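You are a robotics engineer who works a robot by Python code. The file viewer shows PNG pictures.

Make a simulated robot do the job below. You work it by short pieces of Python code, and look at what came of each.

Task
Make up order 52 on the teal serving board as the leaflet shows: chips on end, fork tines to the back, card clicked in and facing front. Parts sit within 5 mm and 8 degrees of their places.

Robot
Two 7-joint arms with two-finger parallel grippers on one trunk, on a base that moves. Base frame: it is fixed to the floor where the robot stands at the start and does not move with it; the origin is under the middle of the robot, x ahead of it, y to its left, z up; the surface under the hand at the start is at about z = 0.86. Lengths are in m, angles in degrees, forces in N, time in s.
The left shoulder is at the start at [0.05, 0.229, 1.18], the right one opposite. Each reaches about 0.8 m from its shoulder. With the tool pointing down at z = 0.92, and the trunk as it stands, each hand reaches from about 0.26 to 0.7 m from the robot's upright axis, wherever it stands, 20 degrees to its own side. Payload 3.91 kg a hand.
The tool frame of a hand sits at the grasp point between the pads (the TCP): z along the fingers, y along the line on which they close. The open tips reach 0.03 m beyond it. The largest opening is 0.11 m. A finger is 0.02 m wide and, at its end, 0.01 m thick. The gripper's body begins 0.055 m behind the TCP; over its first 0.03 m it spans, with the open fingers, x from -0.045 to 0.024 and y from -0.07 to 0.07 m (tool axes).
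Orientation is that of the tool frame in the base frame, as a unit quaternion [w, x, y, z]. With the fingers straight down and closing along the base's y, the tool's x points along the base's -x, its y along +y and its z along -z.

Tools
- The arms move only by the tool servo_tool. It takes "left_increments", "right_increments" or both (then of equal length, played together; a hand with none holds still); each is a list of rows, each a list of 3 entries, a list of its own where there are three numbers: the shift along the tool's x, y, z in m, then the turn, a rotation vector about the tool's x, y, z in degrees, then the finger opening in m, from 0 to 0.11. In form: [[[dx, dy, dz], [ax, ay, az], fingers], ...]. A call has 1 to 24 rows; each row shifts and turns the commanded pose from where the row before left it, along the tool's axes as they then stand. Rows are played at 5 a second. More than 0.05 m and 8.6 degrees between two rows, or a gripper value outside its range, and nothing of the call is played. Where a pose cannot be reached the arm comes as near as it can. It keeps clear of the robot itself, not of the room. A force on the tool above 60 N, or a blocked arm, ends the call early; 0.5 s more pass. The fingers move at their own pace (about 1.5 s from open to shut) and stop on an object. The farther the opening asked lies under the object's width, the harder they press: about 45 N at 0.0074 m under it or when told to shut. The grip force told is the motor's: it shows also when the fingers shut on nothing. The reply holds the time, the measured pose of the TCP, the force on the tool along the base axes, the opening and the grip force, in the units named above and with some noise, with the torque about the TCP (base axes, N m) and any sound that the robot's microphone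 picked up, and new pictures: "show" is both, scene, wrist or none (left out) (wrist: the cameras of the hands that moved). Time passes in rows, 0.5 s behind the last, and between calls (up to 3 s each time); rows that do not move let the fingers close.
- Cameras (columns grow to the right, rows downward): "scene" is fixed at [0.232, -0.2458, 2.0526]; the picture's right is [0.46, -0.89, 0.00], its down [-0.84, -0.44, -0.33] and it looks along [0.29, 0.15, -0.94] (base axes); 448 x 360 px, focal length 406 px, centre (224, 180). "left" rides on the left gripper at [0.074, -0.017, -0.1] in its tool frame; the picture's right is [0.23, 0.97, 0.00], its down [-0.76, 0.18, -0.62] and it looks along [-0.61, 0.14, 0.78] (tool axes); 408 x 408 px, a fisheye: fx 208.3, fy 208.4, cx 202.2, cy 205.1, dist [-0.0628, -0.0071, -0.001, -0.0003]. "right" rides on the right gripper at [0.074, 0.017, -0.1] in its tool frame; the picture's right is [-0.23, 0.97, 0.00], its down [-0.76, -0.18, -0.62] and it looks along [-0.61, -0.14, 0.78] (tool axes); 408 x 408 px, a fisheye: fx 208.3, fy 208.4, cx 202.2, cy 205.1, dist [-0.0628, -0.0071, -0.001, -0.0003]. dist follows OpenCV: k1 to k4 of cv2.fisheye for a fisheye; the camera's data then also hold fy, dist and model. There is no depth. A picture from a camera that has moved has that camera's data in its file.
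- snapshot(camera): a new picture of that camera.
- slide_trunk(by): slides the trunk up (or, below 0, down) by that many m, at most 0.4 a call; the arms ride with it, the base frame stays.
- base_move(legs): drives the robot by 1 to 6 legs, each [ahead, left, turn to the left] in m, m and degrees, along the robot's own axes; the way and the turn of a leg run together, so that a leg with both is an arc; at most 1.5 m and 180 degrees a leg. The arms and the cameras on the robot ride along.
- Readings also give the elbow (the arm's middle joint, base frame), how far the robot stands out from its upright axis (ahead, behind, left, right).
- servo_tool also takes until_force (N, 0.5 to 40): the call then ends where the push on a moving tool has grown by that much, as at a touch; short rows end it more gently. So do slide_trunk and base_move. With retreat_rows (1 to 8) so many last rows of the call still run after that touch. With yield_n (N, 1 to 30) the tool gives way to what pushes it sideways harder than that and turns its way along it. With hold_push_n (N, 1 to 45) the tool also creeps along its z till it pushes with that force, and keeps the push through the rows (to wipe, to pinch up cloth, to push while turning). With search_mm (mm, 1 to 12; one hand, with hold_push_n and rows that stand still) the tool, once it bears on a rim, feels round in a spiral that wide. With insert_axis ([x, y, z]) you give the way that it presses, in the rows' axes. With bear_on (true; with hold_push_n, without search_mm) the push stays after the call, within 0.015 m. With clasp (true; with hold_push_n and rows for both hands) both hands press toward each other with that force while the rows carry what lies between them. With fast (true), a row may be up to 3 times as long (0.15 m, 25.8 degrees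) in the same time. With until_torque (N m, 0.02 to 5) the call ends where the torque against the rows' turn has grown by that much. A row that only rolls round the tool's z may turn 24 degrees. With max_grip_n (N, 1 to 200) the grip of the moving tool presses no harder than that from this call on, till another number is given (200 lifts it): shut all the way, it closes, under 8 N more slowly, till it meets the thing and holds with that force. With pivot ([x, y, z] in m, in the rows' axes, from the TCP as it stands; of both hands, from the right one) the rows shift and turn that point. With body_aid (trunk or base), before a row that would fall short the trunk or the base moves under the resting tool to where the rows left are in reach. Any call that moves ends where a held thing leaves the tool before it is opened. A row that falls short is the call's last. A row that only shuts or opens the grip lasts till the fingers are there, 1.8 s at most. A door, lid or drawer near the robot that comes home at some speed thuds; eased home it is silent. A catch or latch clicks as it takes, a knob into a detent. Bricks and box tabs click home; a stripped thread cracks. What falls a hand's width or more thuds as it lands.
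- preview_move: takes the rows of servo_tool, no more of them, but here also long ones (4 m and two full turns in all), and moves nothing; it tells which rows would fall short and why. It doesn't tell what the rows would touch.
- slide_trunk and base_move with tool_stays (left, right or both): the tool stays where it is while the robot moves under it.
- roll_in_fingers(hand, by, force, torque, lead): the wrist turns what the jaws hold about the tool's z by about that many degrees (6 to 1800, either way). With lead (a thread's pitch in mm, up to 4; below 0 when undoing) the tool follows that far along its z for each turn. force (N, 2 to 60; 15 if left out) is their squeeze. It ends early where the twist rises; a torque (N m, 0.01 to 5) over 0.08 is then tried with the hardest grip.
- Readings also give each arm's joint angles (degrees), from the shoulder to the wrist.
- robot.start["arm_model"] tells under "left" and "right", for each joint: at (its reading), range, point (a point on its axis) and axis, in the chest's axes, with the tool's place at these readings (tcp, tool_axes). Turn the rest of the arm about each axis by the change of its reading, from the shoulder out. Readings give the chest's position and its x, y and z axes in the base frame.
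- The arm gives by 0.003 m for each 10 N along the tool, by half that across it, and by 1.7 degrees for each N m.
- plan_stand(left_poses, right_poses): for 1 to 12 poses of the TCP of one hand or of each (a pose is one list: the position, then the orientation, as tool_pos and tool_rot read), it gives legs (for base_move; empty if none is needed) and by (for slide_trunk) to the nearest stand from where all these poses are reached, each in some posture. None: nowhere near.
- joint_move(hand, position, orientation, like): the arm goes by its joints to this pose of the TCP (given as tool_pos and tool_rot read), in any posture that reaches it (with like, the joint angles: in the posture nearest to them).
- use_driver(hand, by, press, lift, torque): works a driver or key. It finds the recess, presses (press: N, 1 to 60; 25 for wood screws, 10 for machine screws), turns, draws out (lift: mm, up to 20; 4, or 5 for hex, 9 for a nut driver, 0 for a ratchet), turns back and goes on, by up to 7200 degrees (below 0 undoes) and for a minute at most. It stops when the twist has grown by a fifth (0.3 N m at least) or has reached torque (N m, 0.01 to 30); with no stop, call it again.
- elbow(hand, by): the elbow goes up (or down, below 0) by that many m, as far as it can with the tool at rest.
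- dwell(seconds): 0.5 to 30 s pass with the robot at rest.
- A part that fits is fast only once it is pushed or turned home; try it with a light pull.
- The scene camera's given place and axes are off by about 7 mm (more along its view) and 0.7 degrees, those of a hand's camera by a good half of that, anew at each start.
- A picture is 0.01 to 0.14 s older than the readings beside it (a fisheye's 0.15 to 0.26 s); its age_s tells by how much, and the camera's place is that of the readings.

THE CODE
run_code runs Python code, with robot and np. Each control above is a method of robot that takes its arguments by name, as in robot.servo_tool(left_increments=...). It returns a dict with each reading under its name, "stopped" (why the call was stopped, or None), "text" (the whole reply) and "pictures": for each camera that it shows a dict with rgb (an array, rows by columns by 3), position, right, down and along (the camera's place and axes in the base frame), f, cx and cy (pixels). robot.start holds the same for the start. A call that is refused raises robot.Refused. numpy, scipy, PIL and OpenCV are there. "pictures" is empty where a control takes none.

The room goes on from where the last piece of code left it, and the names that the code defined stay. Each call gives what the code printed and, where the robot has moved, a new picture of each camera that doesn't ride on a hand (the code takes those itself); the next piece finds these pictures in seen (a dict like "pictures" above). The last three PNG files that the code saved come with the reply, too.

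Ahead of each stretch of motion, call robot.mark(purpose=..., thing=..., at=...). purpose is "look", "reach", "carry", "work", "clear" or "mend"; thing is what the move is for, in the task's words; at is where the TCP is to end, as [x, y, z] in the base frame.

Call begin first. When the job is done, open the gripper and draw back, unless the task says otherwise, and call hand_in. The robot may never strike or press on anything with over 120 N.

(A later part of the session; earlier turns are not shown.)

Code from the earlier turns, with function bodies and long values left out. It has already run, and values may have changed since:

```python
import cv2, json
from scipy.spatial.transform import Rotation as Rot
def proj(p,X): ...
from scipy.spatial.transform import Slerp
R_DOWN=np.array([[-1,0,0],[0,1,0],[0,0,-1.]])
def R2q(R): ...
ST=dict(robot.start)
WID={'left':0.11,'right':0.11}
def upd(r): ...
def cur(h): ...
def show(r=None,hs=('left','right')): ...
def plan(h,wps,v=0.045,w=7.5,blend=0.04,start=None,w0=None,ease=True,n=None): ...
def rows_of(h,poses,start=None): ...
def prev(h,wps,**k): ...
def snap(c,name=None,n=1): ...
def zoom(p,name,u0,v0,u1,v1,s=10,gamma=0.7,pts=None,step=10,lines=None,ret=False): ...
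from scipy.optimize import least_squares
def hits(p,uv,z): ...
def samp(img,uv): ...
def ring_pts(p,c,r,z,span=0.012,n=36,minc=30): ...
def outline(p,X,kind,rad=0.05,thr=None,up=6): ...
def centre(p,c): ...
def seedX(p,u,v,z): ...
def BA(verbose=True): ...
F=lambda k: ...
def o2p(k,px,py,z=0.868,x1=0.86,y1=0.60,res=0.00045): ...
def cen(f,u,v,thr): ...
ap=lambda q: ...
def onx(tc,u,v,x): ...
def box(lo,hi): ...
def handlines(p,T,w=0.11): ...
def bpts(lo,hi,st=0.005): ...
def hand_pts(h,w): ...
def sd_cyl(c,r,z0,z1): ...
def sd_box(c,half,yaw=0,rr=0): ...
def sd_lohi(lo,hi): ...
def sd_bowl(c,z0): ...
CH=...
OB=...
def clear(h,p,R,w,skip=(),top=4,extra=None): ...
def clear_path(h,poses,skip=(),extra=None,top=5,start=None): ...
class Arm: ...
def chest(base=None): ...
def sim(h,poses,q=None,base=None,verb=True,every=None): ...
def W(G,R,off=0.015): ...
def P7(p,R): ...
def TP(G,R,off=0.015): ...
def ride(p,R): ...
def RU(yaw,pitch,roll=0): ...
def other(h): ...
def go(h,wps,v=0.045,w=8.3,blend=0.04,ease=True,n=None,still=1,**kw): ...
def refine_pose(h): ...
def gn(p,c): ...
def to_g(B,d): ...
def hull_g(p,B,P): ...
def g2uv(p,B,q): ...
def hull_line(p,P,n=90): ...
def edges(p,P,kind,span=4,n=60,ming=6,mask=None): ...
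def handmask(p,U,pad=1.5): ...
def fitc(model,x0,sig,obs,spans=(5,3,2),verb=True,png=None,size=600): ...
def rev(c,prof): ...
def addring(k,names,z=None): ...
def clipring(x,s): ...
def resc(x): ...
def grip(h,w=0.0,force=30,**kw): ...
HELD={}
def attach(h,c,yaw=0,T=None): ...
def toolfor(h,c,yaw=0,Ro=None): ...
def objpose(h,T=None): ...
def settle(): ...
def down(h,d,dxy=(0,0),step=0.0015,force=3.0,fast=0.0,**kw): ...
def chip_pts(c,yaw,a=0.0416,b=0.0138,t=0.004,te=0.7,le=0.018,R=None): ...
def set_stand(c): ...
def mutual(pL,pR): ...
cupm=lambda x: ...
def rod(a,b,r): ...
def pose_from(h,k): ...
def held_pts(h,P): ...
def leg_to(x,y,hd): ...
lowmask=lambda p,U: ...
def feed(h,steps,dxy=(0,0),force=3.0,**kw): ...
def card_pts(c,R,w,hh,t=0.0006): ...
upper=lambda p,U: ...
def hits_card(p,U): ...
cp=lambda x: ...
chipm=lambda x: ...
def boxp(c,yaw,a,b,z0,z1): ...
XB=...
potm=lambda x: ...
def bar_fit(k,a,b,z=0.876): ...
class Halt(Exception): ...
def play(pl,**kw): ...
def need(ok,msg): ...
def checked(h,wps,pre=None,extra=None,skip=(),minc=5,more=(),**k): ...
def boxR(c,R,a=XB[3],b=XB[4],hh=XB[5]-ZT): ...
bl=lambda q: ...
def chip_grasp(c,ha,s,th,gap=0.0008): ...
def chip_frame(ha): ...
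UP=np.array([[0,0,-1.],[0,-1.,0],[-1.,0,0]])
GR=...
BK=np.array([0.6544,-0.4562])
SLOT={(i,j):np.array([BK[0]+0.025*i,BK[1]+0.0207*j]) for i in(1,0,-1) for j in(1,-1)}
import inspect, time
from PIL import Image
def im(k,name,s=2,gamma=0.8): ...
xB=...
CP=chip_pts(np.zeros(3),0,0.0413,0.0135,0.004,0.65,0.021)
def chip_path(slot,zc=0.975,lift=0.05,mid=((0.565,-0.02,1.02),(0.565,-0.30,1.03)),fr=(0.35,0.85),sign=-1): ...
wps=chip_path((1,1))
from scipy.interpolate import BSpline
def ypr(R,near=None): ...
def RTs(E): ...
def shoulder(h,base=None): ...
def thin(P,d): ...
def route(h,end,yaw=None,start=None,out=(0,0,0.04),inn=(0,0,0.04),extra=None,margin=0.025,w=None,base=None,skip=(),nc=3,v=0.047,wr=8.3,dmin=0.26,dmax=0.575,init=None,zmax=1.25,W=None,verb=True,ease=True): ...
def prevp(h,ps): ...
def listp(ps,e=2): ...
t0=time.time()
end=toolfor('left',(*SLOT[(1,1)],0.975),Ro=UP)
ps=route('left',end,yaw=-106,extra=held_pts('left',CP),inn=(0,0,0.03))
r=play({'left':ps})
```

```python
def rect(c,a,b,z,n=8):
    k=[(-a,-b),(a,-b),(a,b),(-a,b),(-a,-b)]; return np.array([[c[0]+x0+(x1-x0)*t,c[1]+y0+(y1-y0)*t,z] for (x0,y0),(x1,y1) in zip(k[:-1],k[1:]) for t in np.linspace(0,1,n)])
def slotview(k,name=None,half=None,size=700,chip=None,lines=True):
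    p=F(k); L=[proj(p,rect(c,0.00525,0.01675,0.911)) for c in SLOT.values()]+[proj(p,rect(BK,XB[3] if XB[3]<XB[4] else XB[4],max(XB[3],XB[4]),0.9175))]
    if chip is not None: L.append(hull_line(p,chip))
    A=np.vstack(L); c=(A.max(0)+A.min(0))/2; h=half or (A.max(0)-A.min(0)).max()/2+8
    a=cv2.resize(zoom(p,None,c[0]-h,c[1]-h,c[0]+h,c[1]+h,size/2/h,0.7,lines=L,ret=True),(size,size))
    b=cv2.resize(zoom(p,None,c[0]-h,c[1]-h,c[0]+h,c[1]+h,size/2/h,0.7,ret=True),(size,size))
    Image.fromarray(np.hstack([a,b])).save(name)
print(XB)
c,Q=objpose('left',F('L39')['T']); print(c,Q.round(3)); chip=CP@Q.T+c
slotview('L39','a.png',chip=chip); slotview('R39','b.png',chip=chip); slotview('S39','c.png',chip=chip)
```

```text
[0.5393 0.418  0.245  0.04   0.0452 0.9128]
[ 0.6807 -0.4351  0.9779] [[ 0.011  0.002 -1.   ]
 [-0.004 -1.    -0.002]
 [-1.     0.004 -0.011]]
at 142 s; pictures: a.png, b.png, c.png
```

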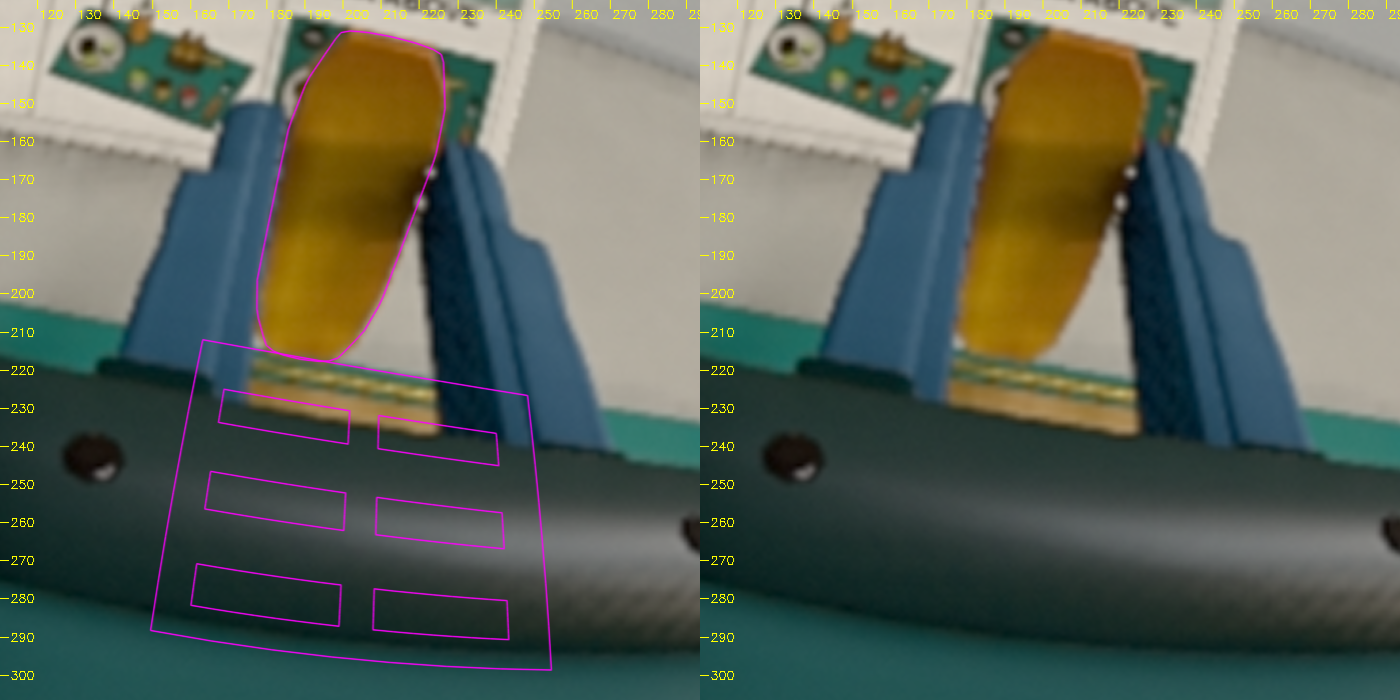

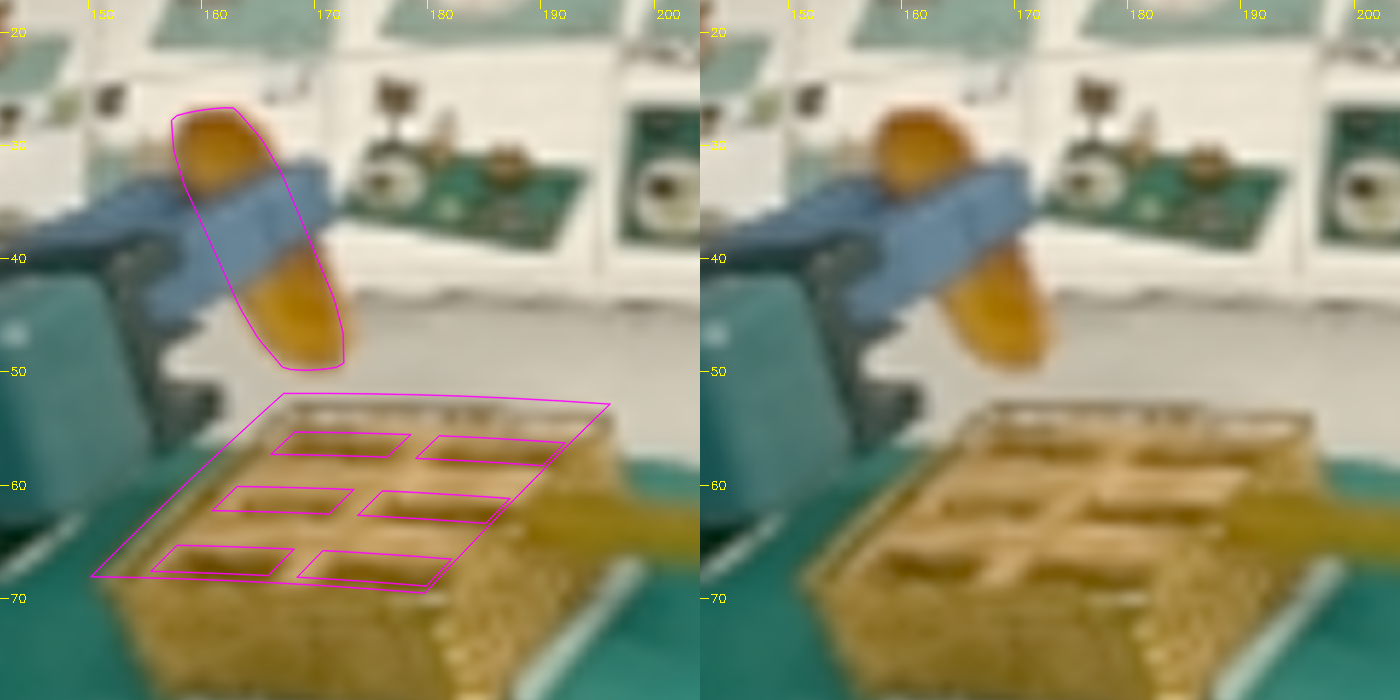

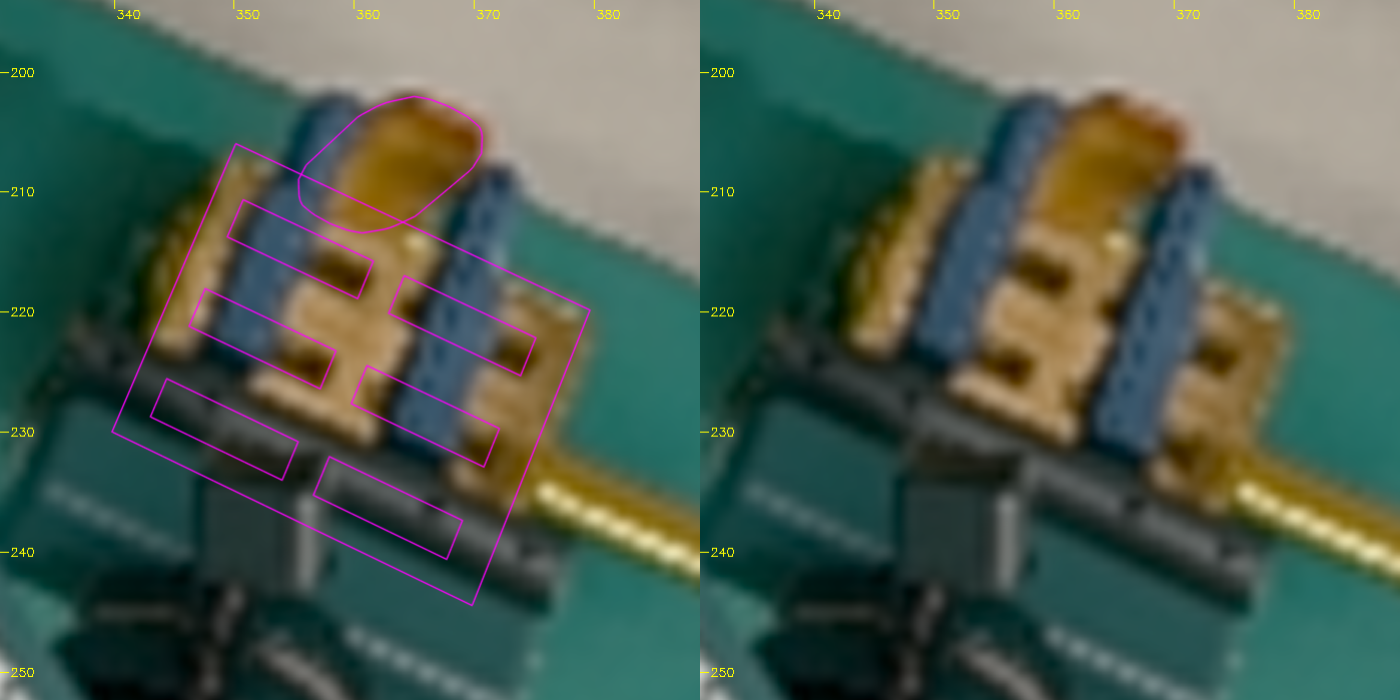

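```python
pose_from('left','L39')
r=feed('left',[5,5,5,3,3,3,3,3,3,4,4,4,4,3,3,2,2,1],dxy=(-0.0018,-0.0005),force=2.5); show(r,('left',))
snap('left','L40',2); snap('right','R40',2); snap('scene','S40',2)
c,Q=objpose('left',F('L40')['T']); print(c); chip=CP@Q.T+c
slotview('L40','a.png',chip=chip); slotview('R40','b.png',chip=chip)
```

```text
t 146.5 stopped stopped in row 18 (left hand): the force on the tool changed by as much as was asked; the commanded pose now lies on the row's line, as far along as the tool got base [0.1382, -0.1842, -30.1] chest [0.1333, -0.1854, 1.1836]
  left [ 0.6499 -0.4362  0.9367] z [ 0.988  0.002 -0.155] y [ 0.001 -1.    -0.002] w 0.0271 g 11.6 F [-1.2, 0.4, -0.1] T [-0.03, 0.0, 0.01] 
    q [87.6, -7.7, -131.2, 75.9, 29.9, -100.0, -46.5] elb [0.5304, -0.2126, 1.1587]
   left joints allow a turn about the tool's z of [130.0, -270.0]
   stopped in row 18 (left hand) the force on the tool changed by as much as was asked; the commanded pose now lies on the row's line, as far along as the tool got
[ 0.6781 -0.4355  0.9193]
at 147 s; pictures: scene, a.png, b.png
```

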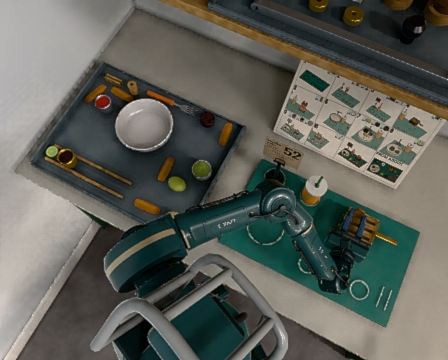

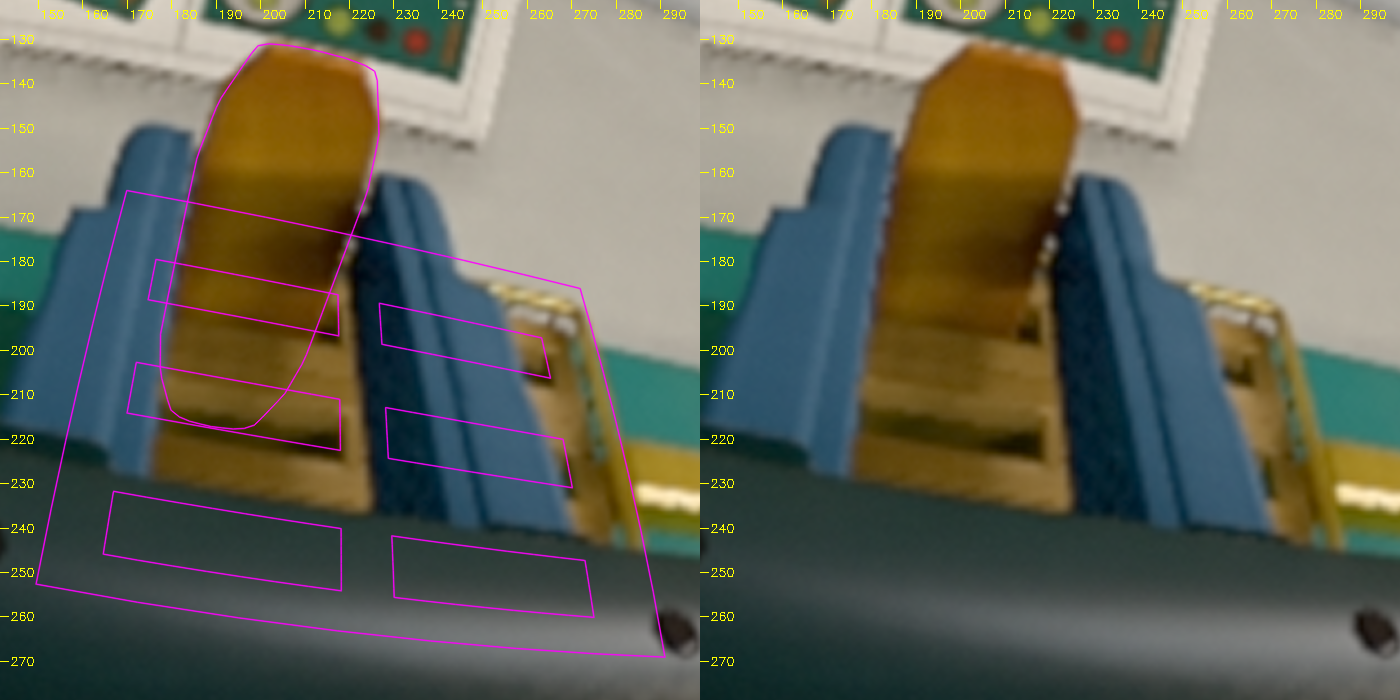

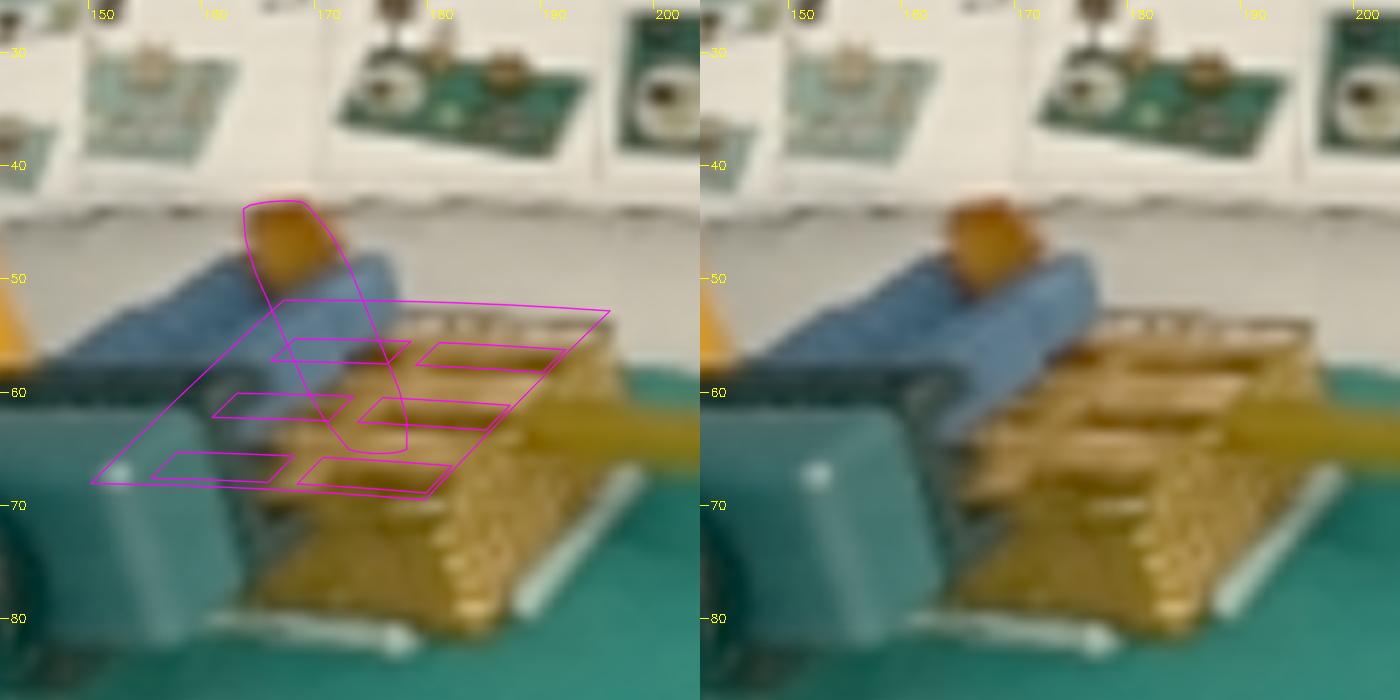

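```python
BK=np.array([0.6534,-0.4562]); SLOT={(i,j):BK+[0.025*i,0.0207*j] for i in(1,0,-1) for j in(1,-1)}
def placed(slot): OB['chip%d%d'%slot]=sd_box((*SLOT[slot],0.918),(0.0045,0.014,0.0415),0,0.003)
placed((1,1)); pose_from('left','L40')
g,Rg=chip_grasp(CH['A'],*GR['A']); hov=(g+[0,0,0.03],Rg)
print(clear('left',g,Rg,0.036,skip=('trayfloor','counter'),top=6))
ps=route('left',hov,yaw=94,out=(-0.035,0,0.02),inn=(0,0,0.025),w=0.036); listp(ps); sim('left',ps,every=3); ok=prevp('left',ps)
```

```text
[(4.3, 'f:chipA'), (13.5, 'f:trayF'), (47.9, 'f:rail2'), (50.4, 'f:rail1'), (63.7, 'f:chipC'), (66.5, 'f:egg')]
20 rows [(2.5, 'f:chip11', 0), (7.4, 'f:basket', 0), (18.3, 'f:cup', 5), (20.1, 'f:green', 13), (24.5, 'f:chipA', 19), (25.6, 'b:basket', 0), (26.0, 'f:trayR', 13)]
0 [ 0.637 -0.431  0.945] [-180.  -80.   -1.] 0.036
2 [ 0.612 -0.373  0.96 ] [-171.  -71.   -1.] 0.036
4 [ 0.599 -0.303  0.966] [-161.  -59.   -1.] 0.036
6 [ 0.58  -0.235  0.967] [-150.  -47.   -1.] 0.036
8 [ 0.56  -0.167  0.965] [-139.  -36.   -1.] 0.036
10 [ 0.546 -0.093  0.959] [-129.  -24.   -3.] 0.036
12 [ 0.537 -0.012  0.951] [-119.  -12.   -5.] 0.036
14 [0.517 0.068 0.946] [-108.   -0.   -5.] 0.036
16 [0.467 0.128 0.947] [-94.   7.  -3.] 0.036
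18 [0.431 0.152 0.937] [-86.  10.  -0.] 0.036
19 [0.428 0.153 0.929] [-86.  10.   0.] 0.036
0 [  87.   -6. -128.   79.   28. -104.  -48.] 0.0001 [ 0.53 -0.21  1.16] 0.496
3 [  92.    7. -118.  100.   46. -114.  -40.] 0.0001 [ 0.57 -0.15  1.19] 0.422
6 [ 101.   22. -119.  117.   69. -107.  -24.] 0.0001 [ 0.59 -0.07  1.23] 0.353
9 [ 106.   46. -120.  132.   78.  -98.  -18.] 0.0 [0.59 0.06 1.24] 0.283
12 [ 106.   88. -118.  140.   78.  -94.  -36.] 0.0 [0.47 0.24 1.18] 0.249
15 [  99.  127. -106.  138.   85.  -89.  -60.] 0.0 [0.28 0.3  1.15] 0.258
18 [  68.  147. -102.  140.   95.  -57.  -70.] 0.0018 [0.18 0.26 1.27] 0.247
left err 0.0018 margin 0 dmax 0.496 q [  66.  147. -104.  139.   94.  -53.  -70.] elbow [0.19 0.26 1.28]
every row is in reach
at 147 s; pictures: scene
```

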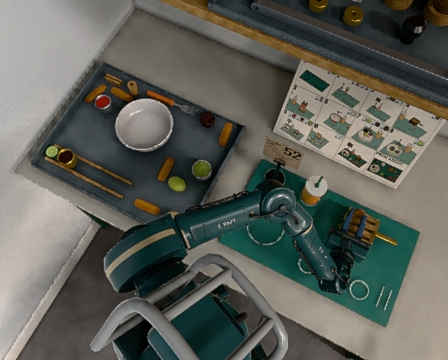

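```python
def leave_to(end,yaw,w,back=((-0.006,0,0.001),(-0.017,0,0.005)),out=(-0.03,0,0.02),inn=(0,0,0.025),more=(),w0=None,h='left',**k):
    p0,R0=cur(h); pre=[(p0+np.array(b),R0,w if w0 is None else w0) for b in back]
    ps=pre+route(h,end,yaw=yaw,start=pre[-1][:2],out=out,inn=inn,w=w,margin=k.pop('margin',0.032),**k)
    need(prevp(h,ps+list(more)),'reach'); return ps
ps=leave_to(hov,94,0.036,more=[(g,Rg,0.036)]); listp(ps,3)
robot.mark(purpose='clear',thing='chip 1',at=[float(x) for x in ps[1][0]])
grip('left',0.036,12)
robot.mark(purpose='reach',thing='chip 2',at=[float(x) for x in g])
r=play({'left':ps}); settle(); show(r,('left',))
snap('left','L41',3); snap('right','R41',2); snap('scene','S41',2); im('L41','a.png')
p=F('L41'); print(p['T'][0],hov[0])
xA=fitc(chipm,np.array([CH['A'][0],CH['A'][1],0.871,CH['A'][2]]),np.array([0.003,0.003,0.0005,3]),[(p,'or')],png='b.png')
slotview('R41','c.png')
```

```text
20 rows [(12.6, 'f:basket', 0), (14.6, 'f:chip11', 0), (24.5, 'f:chipA', 19), (27.2, 'f:green', 13), (28.3, 'f:trayF', 19), (28.7, 'f:egg', 15), (29.3, 'f:trayR', 13)]
every row is in reach
0 [ 0.644 -0.436  0.938] [180. -81.  -1.] 0.036
3 [ 0.606 -0.409  0.959] [-177.  -76.   -1.] 0.036
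6 [ 0.582 -0.304  0.971] [-163.  -56.   -0.] 0.036
9 [ 0.563 -0.19   0.968] [-147.  -37.    0.] 0.036
12 [ 0.547 -0.081  0.96 ] [-131.  -19.   -2.] 0.036
15 [0.525 0.022 0.952] [-115.   -1.   -6.] 0.036
18 [0.464 0.123 0.949] [-95.  10.  -3.] 0.036
21 [0.428 0.153 0.929] [-86.  10.   0.] 0.036
t 152.7 stopped None base [0.1381, -0.1842, -30.1] chest [0.1344, -0.1851, 1.182]
  left [0.429  0.1534 0.9311] z [ 0.01  -0.17  -0.985] y [ 0.998  0.068 -0.002] w 0.0363 g 0.0 F [-0.7, -0.3, 0.0] T [-0.02, 0.02, 0.02] 
    q [59.9, 146.2, -101.8, 139.7, 96.6, -48.7, -70.9] elb [0.1999, 0.2582, 1.3039]
   left joints allow a turn about the tool's z of [100.0, -300.0]
[0.4289 0.1535 0.9315] [0.4279 0.1531 0.9285]
fit [  0.4295   0.131    0.8723 -85.9508] sd [0.0001 0.0004 0.0007 0.2932] n [60] med px 0.27
at 153 s; pictures: scene, a.png, b.png, c.png
```

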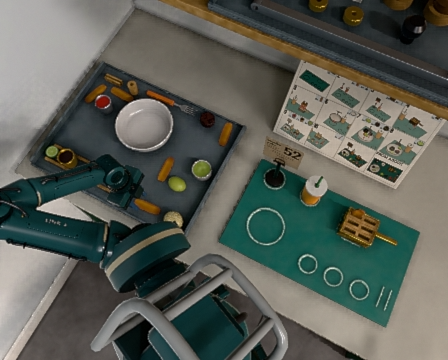

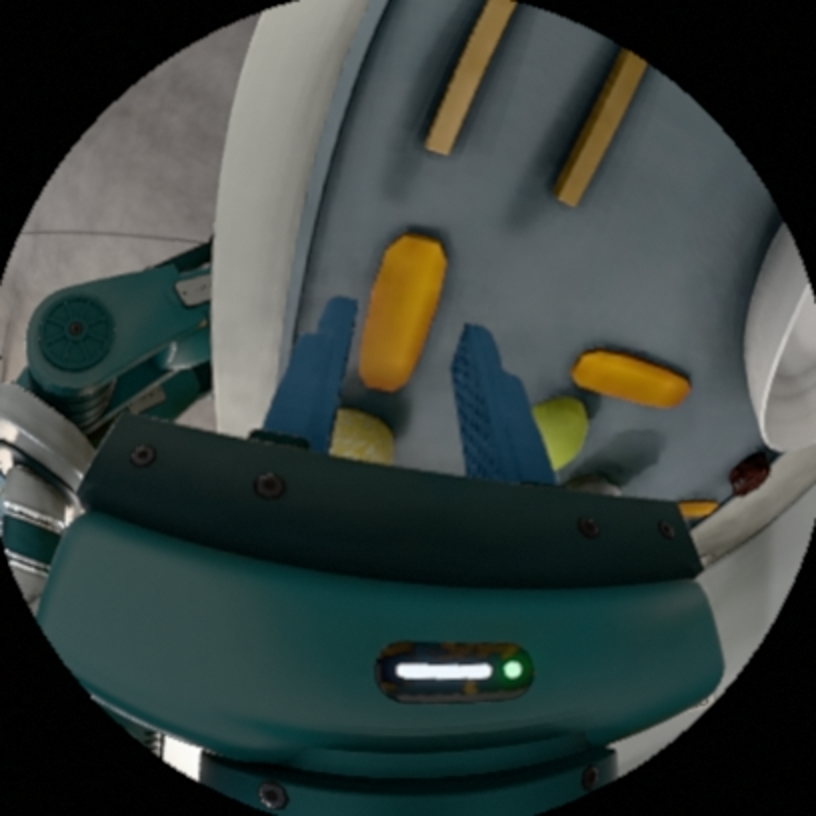

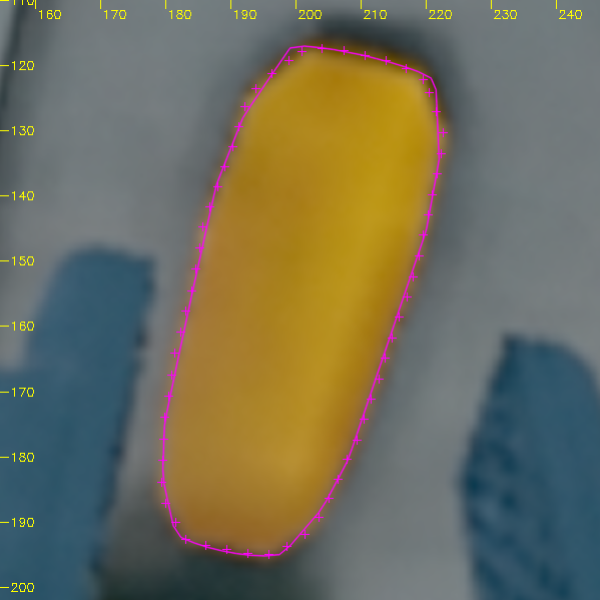

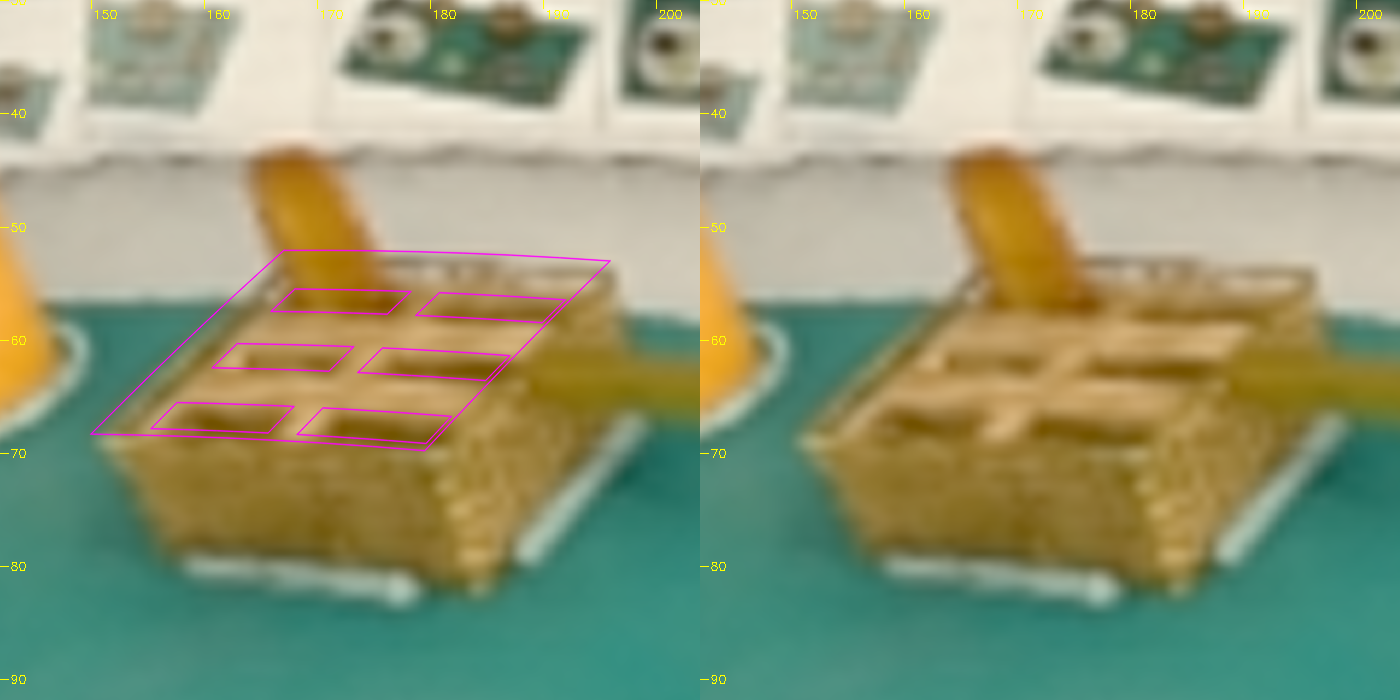

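```python
def steps_to(d,fine=0.004,big=0.005):
    d=d*1000; n=int(np.ceil((d-fine*1000-2)/(big*1000))); return [(d-fine*1000-2)/n]*n+[2]+[1]*int(round(fine*1000))
def pick_chip(nm,x,k,k2,force=12):
    ha=GR[nm][0]+((x[3]-GR[nm][0]+90)%180-90)
    g,Rg=chip_grasp(x,ha,*GR[nm][1:]); pose_from('left',k); p0,R0=cur('left'); print('to',g,'turn',np.degrees(Rot.from_matrix(R0.T@Rg).magnitude()))
    st=np.cumsum(steps_to(p0[2]-g[2]+0.0002,0.003))*0.001; sl=Slerp([0,1],Rot.from_matrix([R0,Rg]))
    ps=[(np.r_[p0[:2]+(g-p0)[:2]*min(1,(i+1)/2),p0[2]-z],sl(min(1,(i+1)/3)).as_matrix(),WID['left']) for i,z in enumerate(st)]
    r=upd(robot.servo_tool(left_increments=rows_of('left',ps),until_force=2.0)); print(r['stopped'],cur('left')[0],ST['left_wrist_force'])
    need(abs(cur('left')[0][2]-g[2])<0.0025,'height')
    r=grip('left',0.0,force); settle(); show(None,('left',)); snap('left',k2,3); p=F(k2)
    x2=fitc(chipm,np.array([x[0],x[1],0.8712,ha]),np.array([0.003,0.003,0.0003,3]),[(p,'or')],png='b.png')
    attach('left',x2[:3],x2[3],p['T']); pose_from('left',k2); print(HELD['left']); OB.pop('chip'+nm,None)
    need(0.025<ST['left_width']<0.029,'width')
def carry_chip(slot,yaw,**k):
    end=toolfor('left',(*SLOT[slot],0.975),Ro=UP); other('left')
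    ps=route('left',end,yaw=yaw,extra=held_pts('left',CP),inn=(0,0,0.03),out=k.pop('out',(0,0,0.045)),margin=0.03,**k); listp(ps,3); sim('left',ps)
    fin=toolfor('left',(*SLOT[slot],0.918),Ro=UP); print(clear('left',*fin,0.033,top=6))
    need(prevp('left',ps+[(*fin,0.0)]),'reach'); return ps,fin
pick_chip('A',xA,'L41','L42')
ps,fin=carry_chip((1,-1),-94)
```

```text
to [0.4279 0.1534 0.8985] turn 0.19530499204618257
stopped in row 10 (left hand): the force on the tool changed by as much as was asked; the commanded pose now lies on the row's line, as far along as the tool got [0.429  0.1533 0.9001] [0.8, -0.1, 0.3]
t 156.8 stopped None base [0.1381, -0.1842, -30.1] chest [0.1338, -0.1848, 1.1835]
  left [0.4276 0.1533 0.8996] z [ 0.01  -0.17  -0.985] y [ 0.998  0.068 -0.002] w 0.0273 g 11.4 F [-0.1, 0.3, -0.5] T [-0.02, -0.01, -0.01] 
    q [56.6, 140.0, -107.9, 137.7, 90.3, -40.0, -67.0] elb [0.2372, 0.2695, 1.2991]
fit [  0.429    0.1292   0.8711 -84.7482] sd [0.0002 0.0004 0.0003 0.3671] n [34] med px 0.33
(array([-0.0187,  0.    ,  0.0322]), array([[-0.9851,  0.0223, -0.1707],
       [ 0.0228,  0.9997, -0.0011],
       [ 0.1706, -0.005 , -0.9853]]))
23 rows [(6.2, 'x:trayfloor', 0), (7.4, 'f:trayfloor', 0), (13.9, 'x:chip11', 22), (14.2, 'x:counter', 0), (15.4, 'f:counter', 0), (16.2, 'x:basket', 22), (24.3, 'x:rice', 0)]
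0 [0.43  0.154 0.915] [-87.  10.  -0.] 0.0
3 [0.51  0.141 0.952] [-105.    3.   -5.] 0.0
6 [0.555 0.029 0.975] [-122.  -10.   -5.] 0.0
9 [ 0.561 -0.105  0.995] [-134.  -23.   -3.] 0.0
12 [ 0.554 -0.24   1.005] [-145.  -34.   -1.] 0.0
15 [ 0.551 -0.375  1.008] [-158.  -46.   -1.] 0.0
18 [ 0.59  -0.467  1.016] [-175.  -65.   -4.] 0.0
21 [ 0.648 -0.478  1.008] [173. -80.  -7.] 0.0
22 [ 0.65  -0.477  0.999] [173. -80.  -8.] 0.0
left err 0.0003 margin 0 dmax 0.520 q [  93.  -11. -126.   71.   34.  -98.  -56.] elbow [ 0.51 -0.23  1.19]
[(1.9, 'f:chip11'), (8.9, 'f:basket'), (22.2, 'b:basket'), (36.6, 'b:board'), (48.6, 'b:counter'), (56.4, 'f:board')]
every row is in reach
at 157 s; pictures: scene, b.png
```

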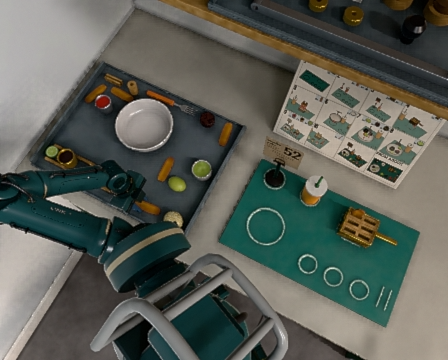

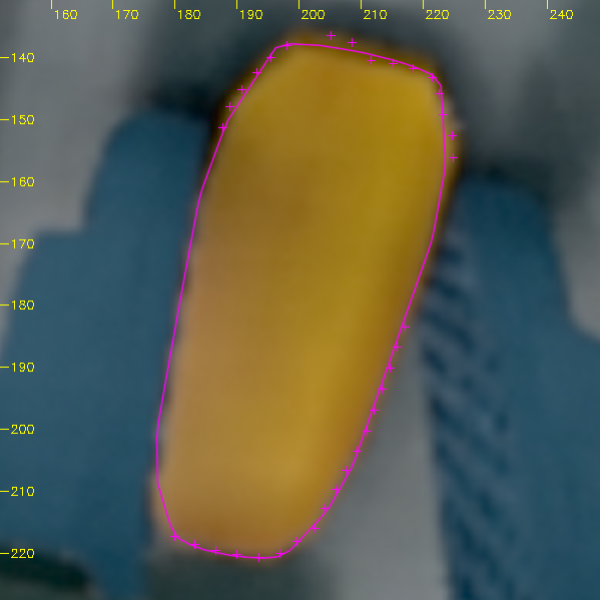

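```python
def refit(k,ha,x,dz=0.028):
    p=F(k); x2=fitc(chipm,np.array([x[0],x[1],p['T'][0][2]-dz,ha]),np.array([0.003,0.003,0.0002,1.0]),[(p,'or')])
    yt=ypr(p['T'][1],ha)[0]; attach('left',x2[:3],(x2[3]+yt)/2,p['T']); pose_from('left',k); print(HELD['left'][0],x2[3]-yt)
refit('L42',-86,xA)
SLOT[(1,-1)]=SLOT[(1,-1)]+[0,-0.0008]
ps,fin=carry_chip((1,-1),-94)
def run_carry(ps,fin,n,tag):
    robot.mark(purpose='carry',thing='chip %d'%n,at=[float(x) for x in fin[0]])
    r=play({'left':ps}); settle(); show(r,('left',))
    snap('left','L'+tag,3); snap('right','R'+tag,3); snap('scene','S'+tag,2)
    c,Q=objpose('left',F('L'+tag)['T']); print('chip',c,'bottom',c+0.0413*Q[:,0]); chip=CP@Q.T+c
    slotview('L'+tag,'a.png',chip=chip,size=600); slotview('R'+tag,'b.png',chip=chip,size=600); slotview('S'+tag,'c.png',chip=chip,size=600)
run_carry(ps,fin,2,'43'); print(SLOT[(1,-1)])
```

```text
fit [  0.4288   0.1304   0.8717 -85.1922] sd [0.0002 0.0003 0.0002 0.454 ] n [33] med px 0.33
[-0.0177 -0.      0.0315] 0.8507192090452804
23 rows [(6.7, 'x:trayfloor', 0), (7.4, 'f:trayfloor', 0), (14.7, 'x:chip11', 22), (14.7, 'x:counter', 0), (15.4, 'f:counter', 0), (16.2, 'x:basket', 22), (25.5, 'x:rice', 0)]
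0 [0.431 0.154 0.915] [-87.  10.  -0.] 0.0
3 [0.523 0.135 0.955] [-104.    2.   -4.] 0.0
6 [0.56  0.015 0.977] [-120.  -12.   -3.] 0.0
9 [ 0.559 -0.119  0.994] [-131.  -25.   -2.] 0.0
12 [ 0.557 -0.253  1.004] [-142.  -35.   -0.] 0.0
15 [ 0.564 -0.388  1.01 ] [-155.  -47.    1.] 0.0
18 [ 0.604 -0.473  1.017] [-171.  -65.   -1.] 0.0
21 [ 0.649 -0.478  1.007] [178. -80.  -2.] 0.0
22 [ 0.65  -0.478  0.998] [178. -80.  -3.] 0.0
left err 0.0002 margin 0 dmax 0.520 q [  93.  -11. -125.   71.   34.  -98.  -55.] elbow [ 0.52 -0.23  1.19]
[(2.1, 'f:chip11'), (8.1, 'f:basket'), (21.5, 'b:basket'), (35.7, 'b:board'), (47.7, 'b:counter'), (55.6, 'f:board')]
every row is in reach
t 162.6 stopped None base [0.1381, -0.1842, -30.1] chest [0.1339, -0.1848, 1.1834]
  left [ 0.6524 -0.4758  1.0008] z [ 0.985  0.006 -0.17 ] y [ 0.005 -1.    -0.003] w 0.0273 g 11.3 F [-0.5, -0.4, -0.1] T [-0.03, 0.01, 0.02] 
    q [94.6, -11.3, -127.3, 71.6, 36.1, -97.3, -53.6] elb [0.5117, -0.2285, 1.1946]
   left joints allow a turn about the tool's z of [130.0, -280.0]
chip [ 0.6807 -0.4751  0.9773] bottom [ 0.6806 -0.4753  0.936 ]
[ 0.6784 -0.4777]
at 163 s; pictures: scene, a.png, b.png, c.png
```

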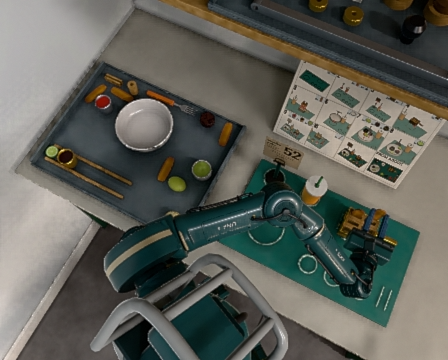

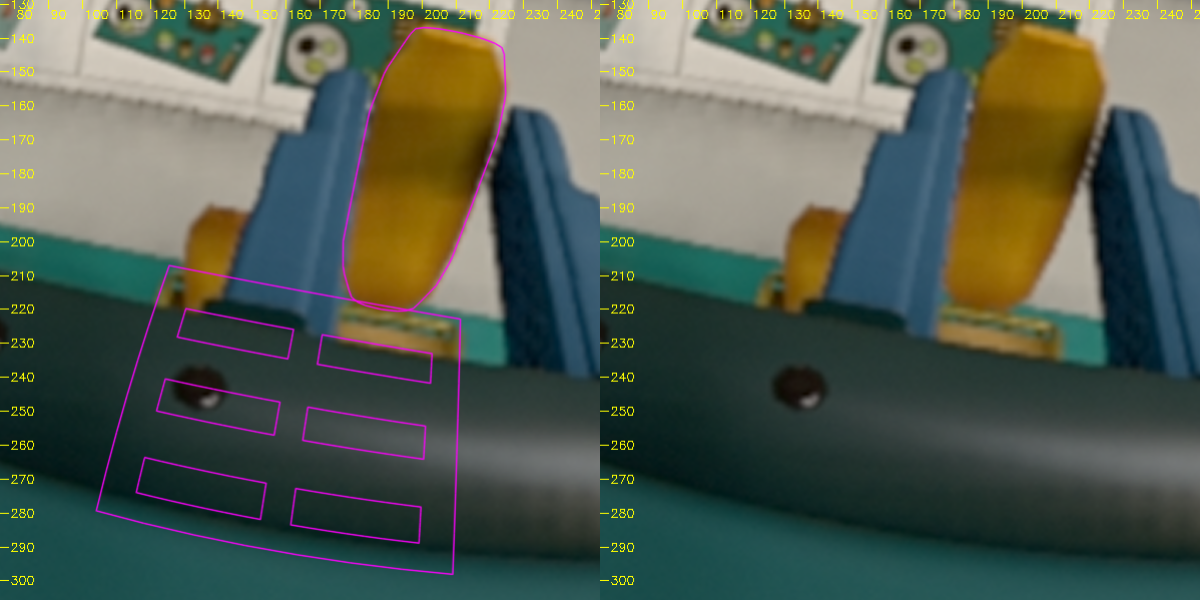

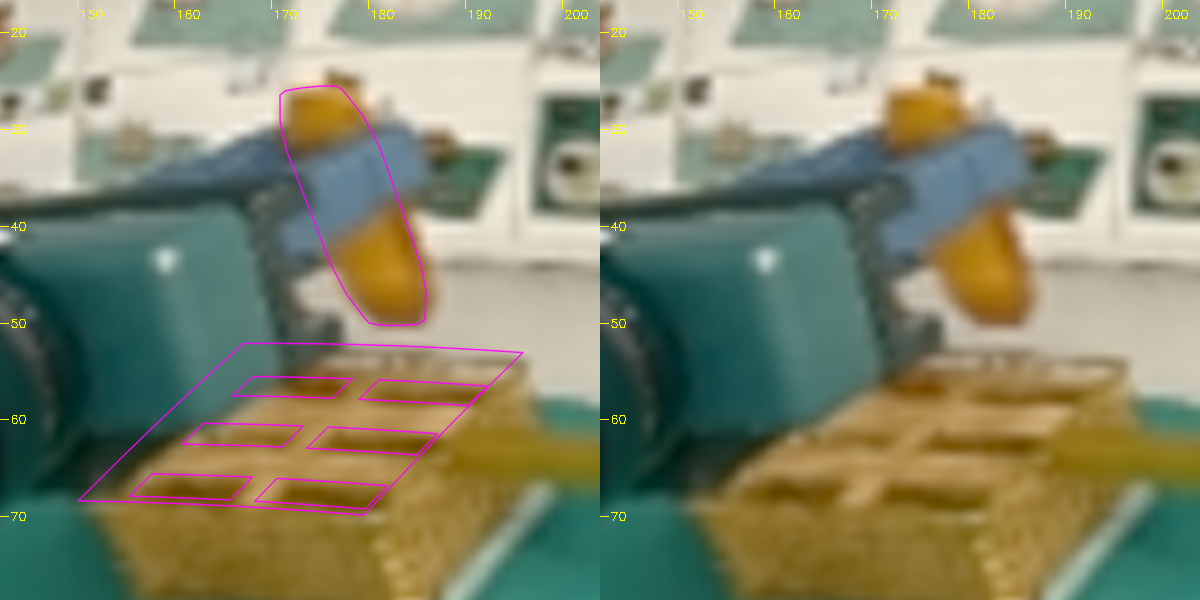

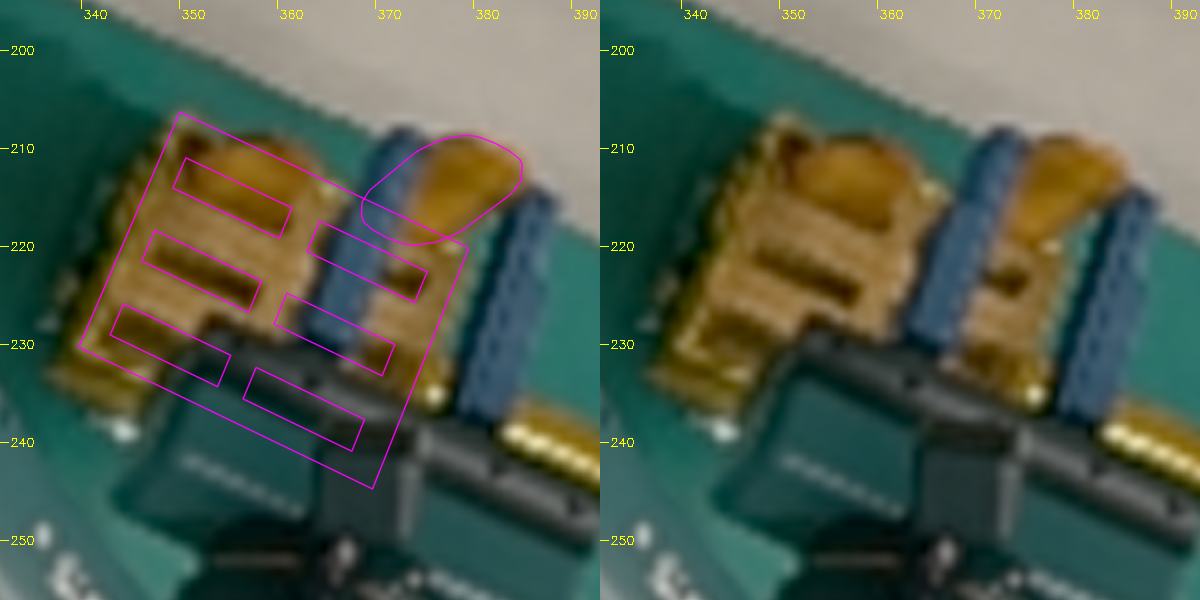

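```python
def insert(slot,tag,tag2,zc=0.918,tgt=None):
    pose_from('left','L'+tag); c,Q=objpose('left'); b=c+0.02*Q[:,0]; tgt=SLOT[slot] if tgt is None else np.array(tgt)
    d=(c[2]-zc)*1000; st=np.array([5,5,5,4,3.5,3.5,3.5,4,5,5,5,4,3,2,1.5,1]); st=st*d/st.sum()
    r=feed('left',st,dxy=tgt-b[:2]+[0.0003,0],force=2.5); show(None,('left',))
    snap('left','L'+tag2,2); snap('right','R'+tag2,2)
    c,Q=objpose('left',F('L'+tag2)['T']); print('chip',c); chip=CP@Q.T+c; pose_from('left','L'+tag2)
    slotview('L'+tag2,'a.png',chip=chip,size=600); return c
SLOT[(1,-1)]=np.array([0.6784,-0.4771])
c=insert((1,-1),'43','44')
```

```text
t 166.2 stopped None base [0.1381, -0.1842, -30.1] chest [0.1339, -0.1847, 1.1867]
  left [ 0.6524 -0.4776  0.9416] z [ 0.985  0.004 -0.17 ] y [ 0.004 -1.    -0.002] w 0.0273 g 11.3 F [0.3, -0.5, 1.5] T [0.0, -0.04, 0.01] 
    q [81.3, -10.8, -122.7, 63.4, 22.9, -97.5, -56.2] elb [0.5125, -0.2227, 1.1295]
chip [ 0.68   -0.4771  0.9182]
at 166 s; pictures: scene, a.png
```

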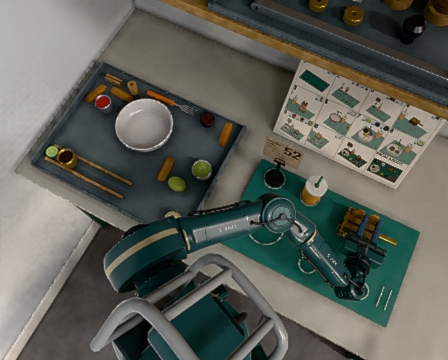

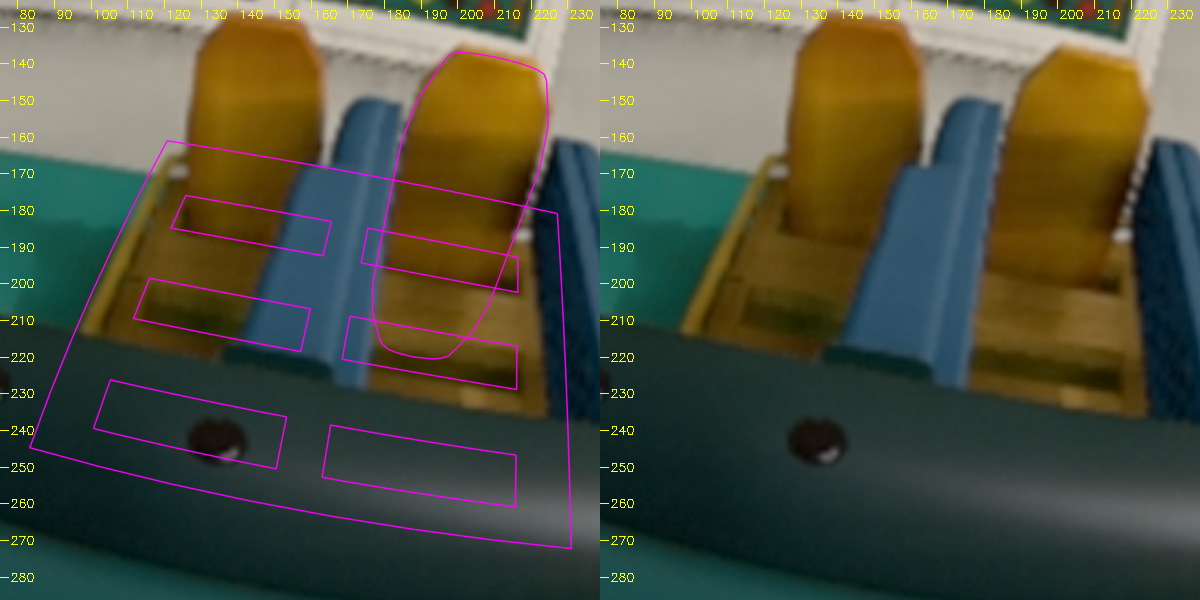

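```python
placed((1,-1))
def next_chip(nm,n,yaw,tag,wrel=0.031,w=0.038,**k):
    g,Rg=chip_grasp(CH[nm],*GR[nm]); hov=(g+[0,0,0.03],Rg); print(clear('left',g,Rg,w,skip=('trayfloor','counter'),top=5))
    ps=leave_to(hov,yaw,w,w0=wrel,more=[(g,Rg,w)],**k); listp(ps,3); sim('left',ps)
    need(clear_path('left',ps[2:],start=ps[1][:2],top=1)[0][0]>7,'clear')
    robot.mark(purpose='clear',thing='chip %d'%(n-1),at=[float(x) for x in ps[1][0]])
    grip('left',wrel,12)
    robot.mark(purpose='reach',thing='chip %d'%n,at=[float(x) for x in g])
    r=play({'left':ps}); settle(); show(r,('left',))
    snap('left','L'+tag,3); snap('right','R'+tag,2); snap('scene','S'+tag,2); im('L'+tag,'a.png')
    p=F('L'+tag); print(p['T'][0],hov[0])
    x=fitc(chipm,np.array([CH[nm][0],CH[nm][1],0.8718,CH[nm][2]]),np.array([0.003,0.003,0.0005,3]),[(p,'or')],png='b.png')
    slotview('R'+tag,'c.png',size=600); return x
xC=next_chip('C',3,5,'45')
```

```text
[(5.5, 'f:chipC'), (15.4, 'f:bowl'), (15.8, 'f:egg'), (30.2, 'b:bowl'), (48.2, 'f:green')]
17 rows [(12.1, 'f:chip11', 0), (12.9, 'f:chip1-1', 0), (16.1, 'f:basket', 0), (19.9, 'f:bowl', 16), (24.8, 'f:chipC', 16), (25.2, 'f:egg', 16), (25.8, 'f:cup', 5)]
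every row is in reach
0 [ 0.646 -0.477  0.942] [180. -80.  -1.] 0.031
3 [ 0.608 -0.448  0.964] [180. -76.  -1.] 0.038
6 [ 0.595 -0.312  0.966] [-179.  -54.   -0.] 0.038
9 [ 0.6   -0.175  0.954] [-178.  -31.   -0.] 0.038
12 [ 0.591 -0.04   0.981] [-176.  -12.   -1.] 0.038
15 [0.584 0.096 0.966] [-175.    5.   -0.] 0.038
18 [0.584 0.142 0.929] [-175.   10.    0.] 0.038
left err 0.0001 margin 3 dmax 0.539 q [  86.  110. -101.  113.   92.  -84. -142.] elbow [0.36 0.29 1.19]
t 172.4 stopped None base [0.1381, -0.1842, -30.1] chest [0.1336, -0.1851, 1.1857]
  left [0.5834 0.1422 0.9299] z [-0.173 -0.011 -0.985] y [ 0.086 -0.996 -0.004] w 0.0386 g 0.1 F [0.1, 0.6, -0.3] T [0.03, -0.02, 0.03] 
    q [100.4, 111.9, -110.2, 114.0, 88.1, -89.8, -142.2] elb [0.3568, 0.2906, 1.1588]
   left joints allow a turn about the tool's z of [30.0, -310.0]
[0.5836 0.1422 0.9299] [0.5843 0.1422 0.9285]
fit [0.5629 0.142  0.8721 4.7401] sd [0.0004 0.0002 0.0006 0.3198] n [60] med px 0.39
at 172 s; pictures: scene, a.png, b.png, c.png
```

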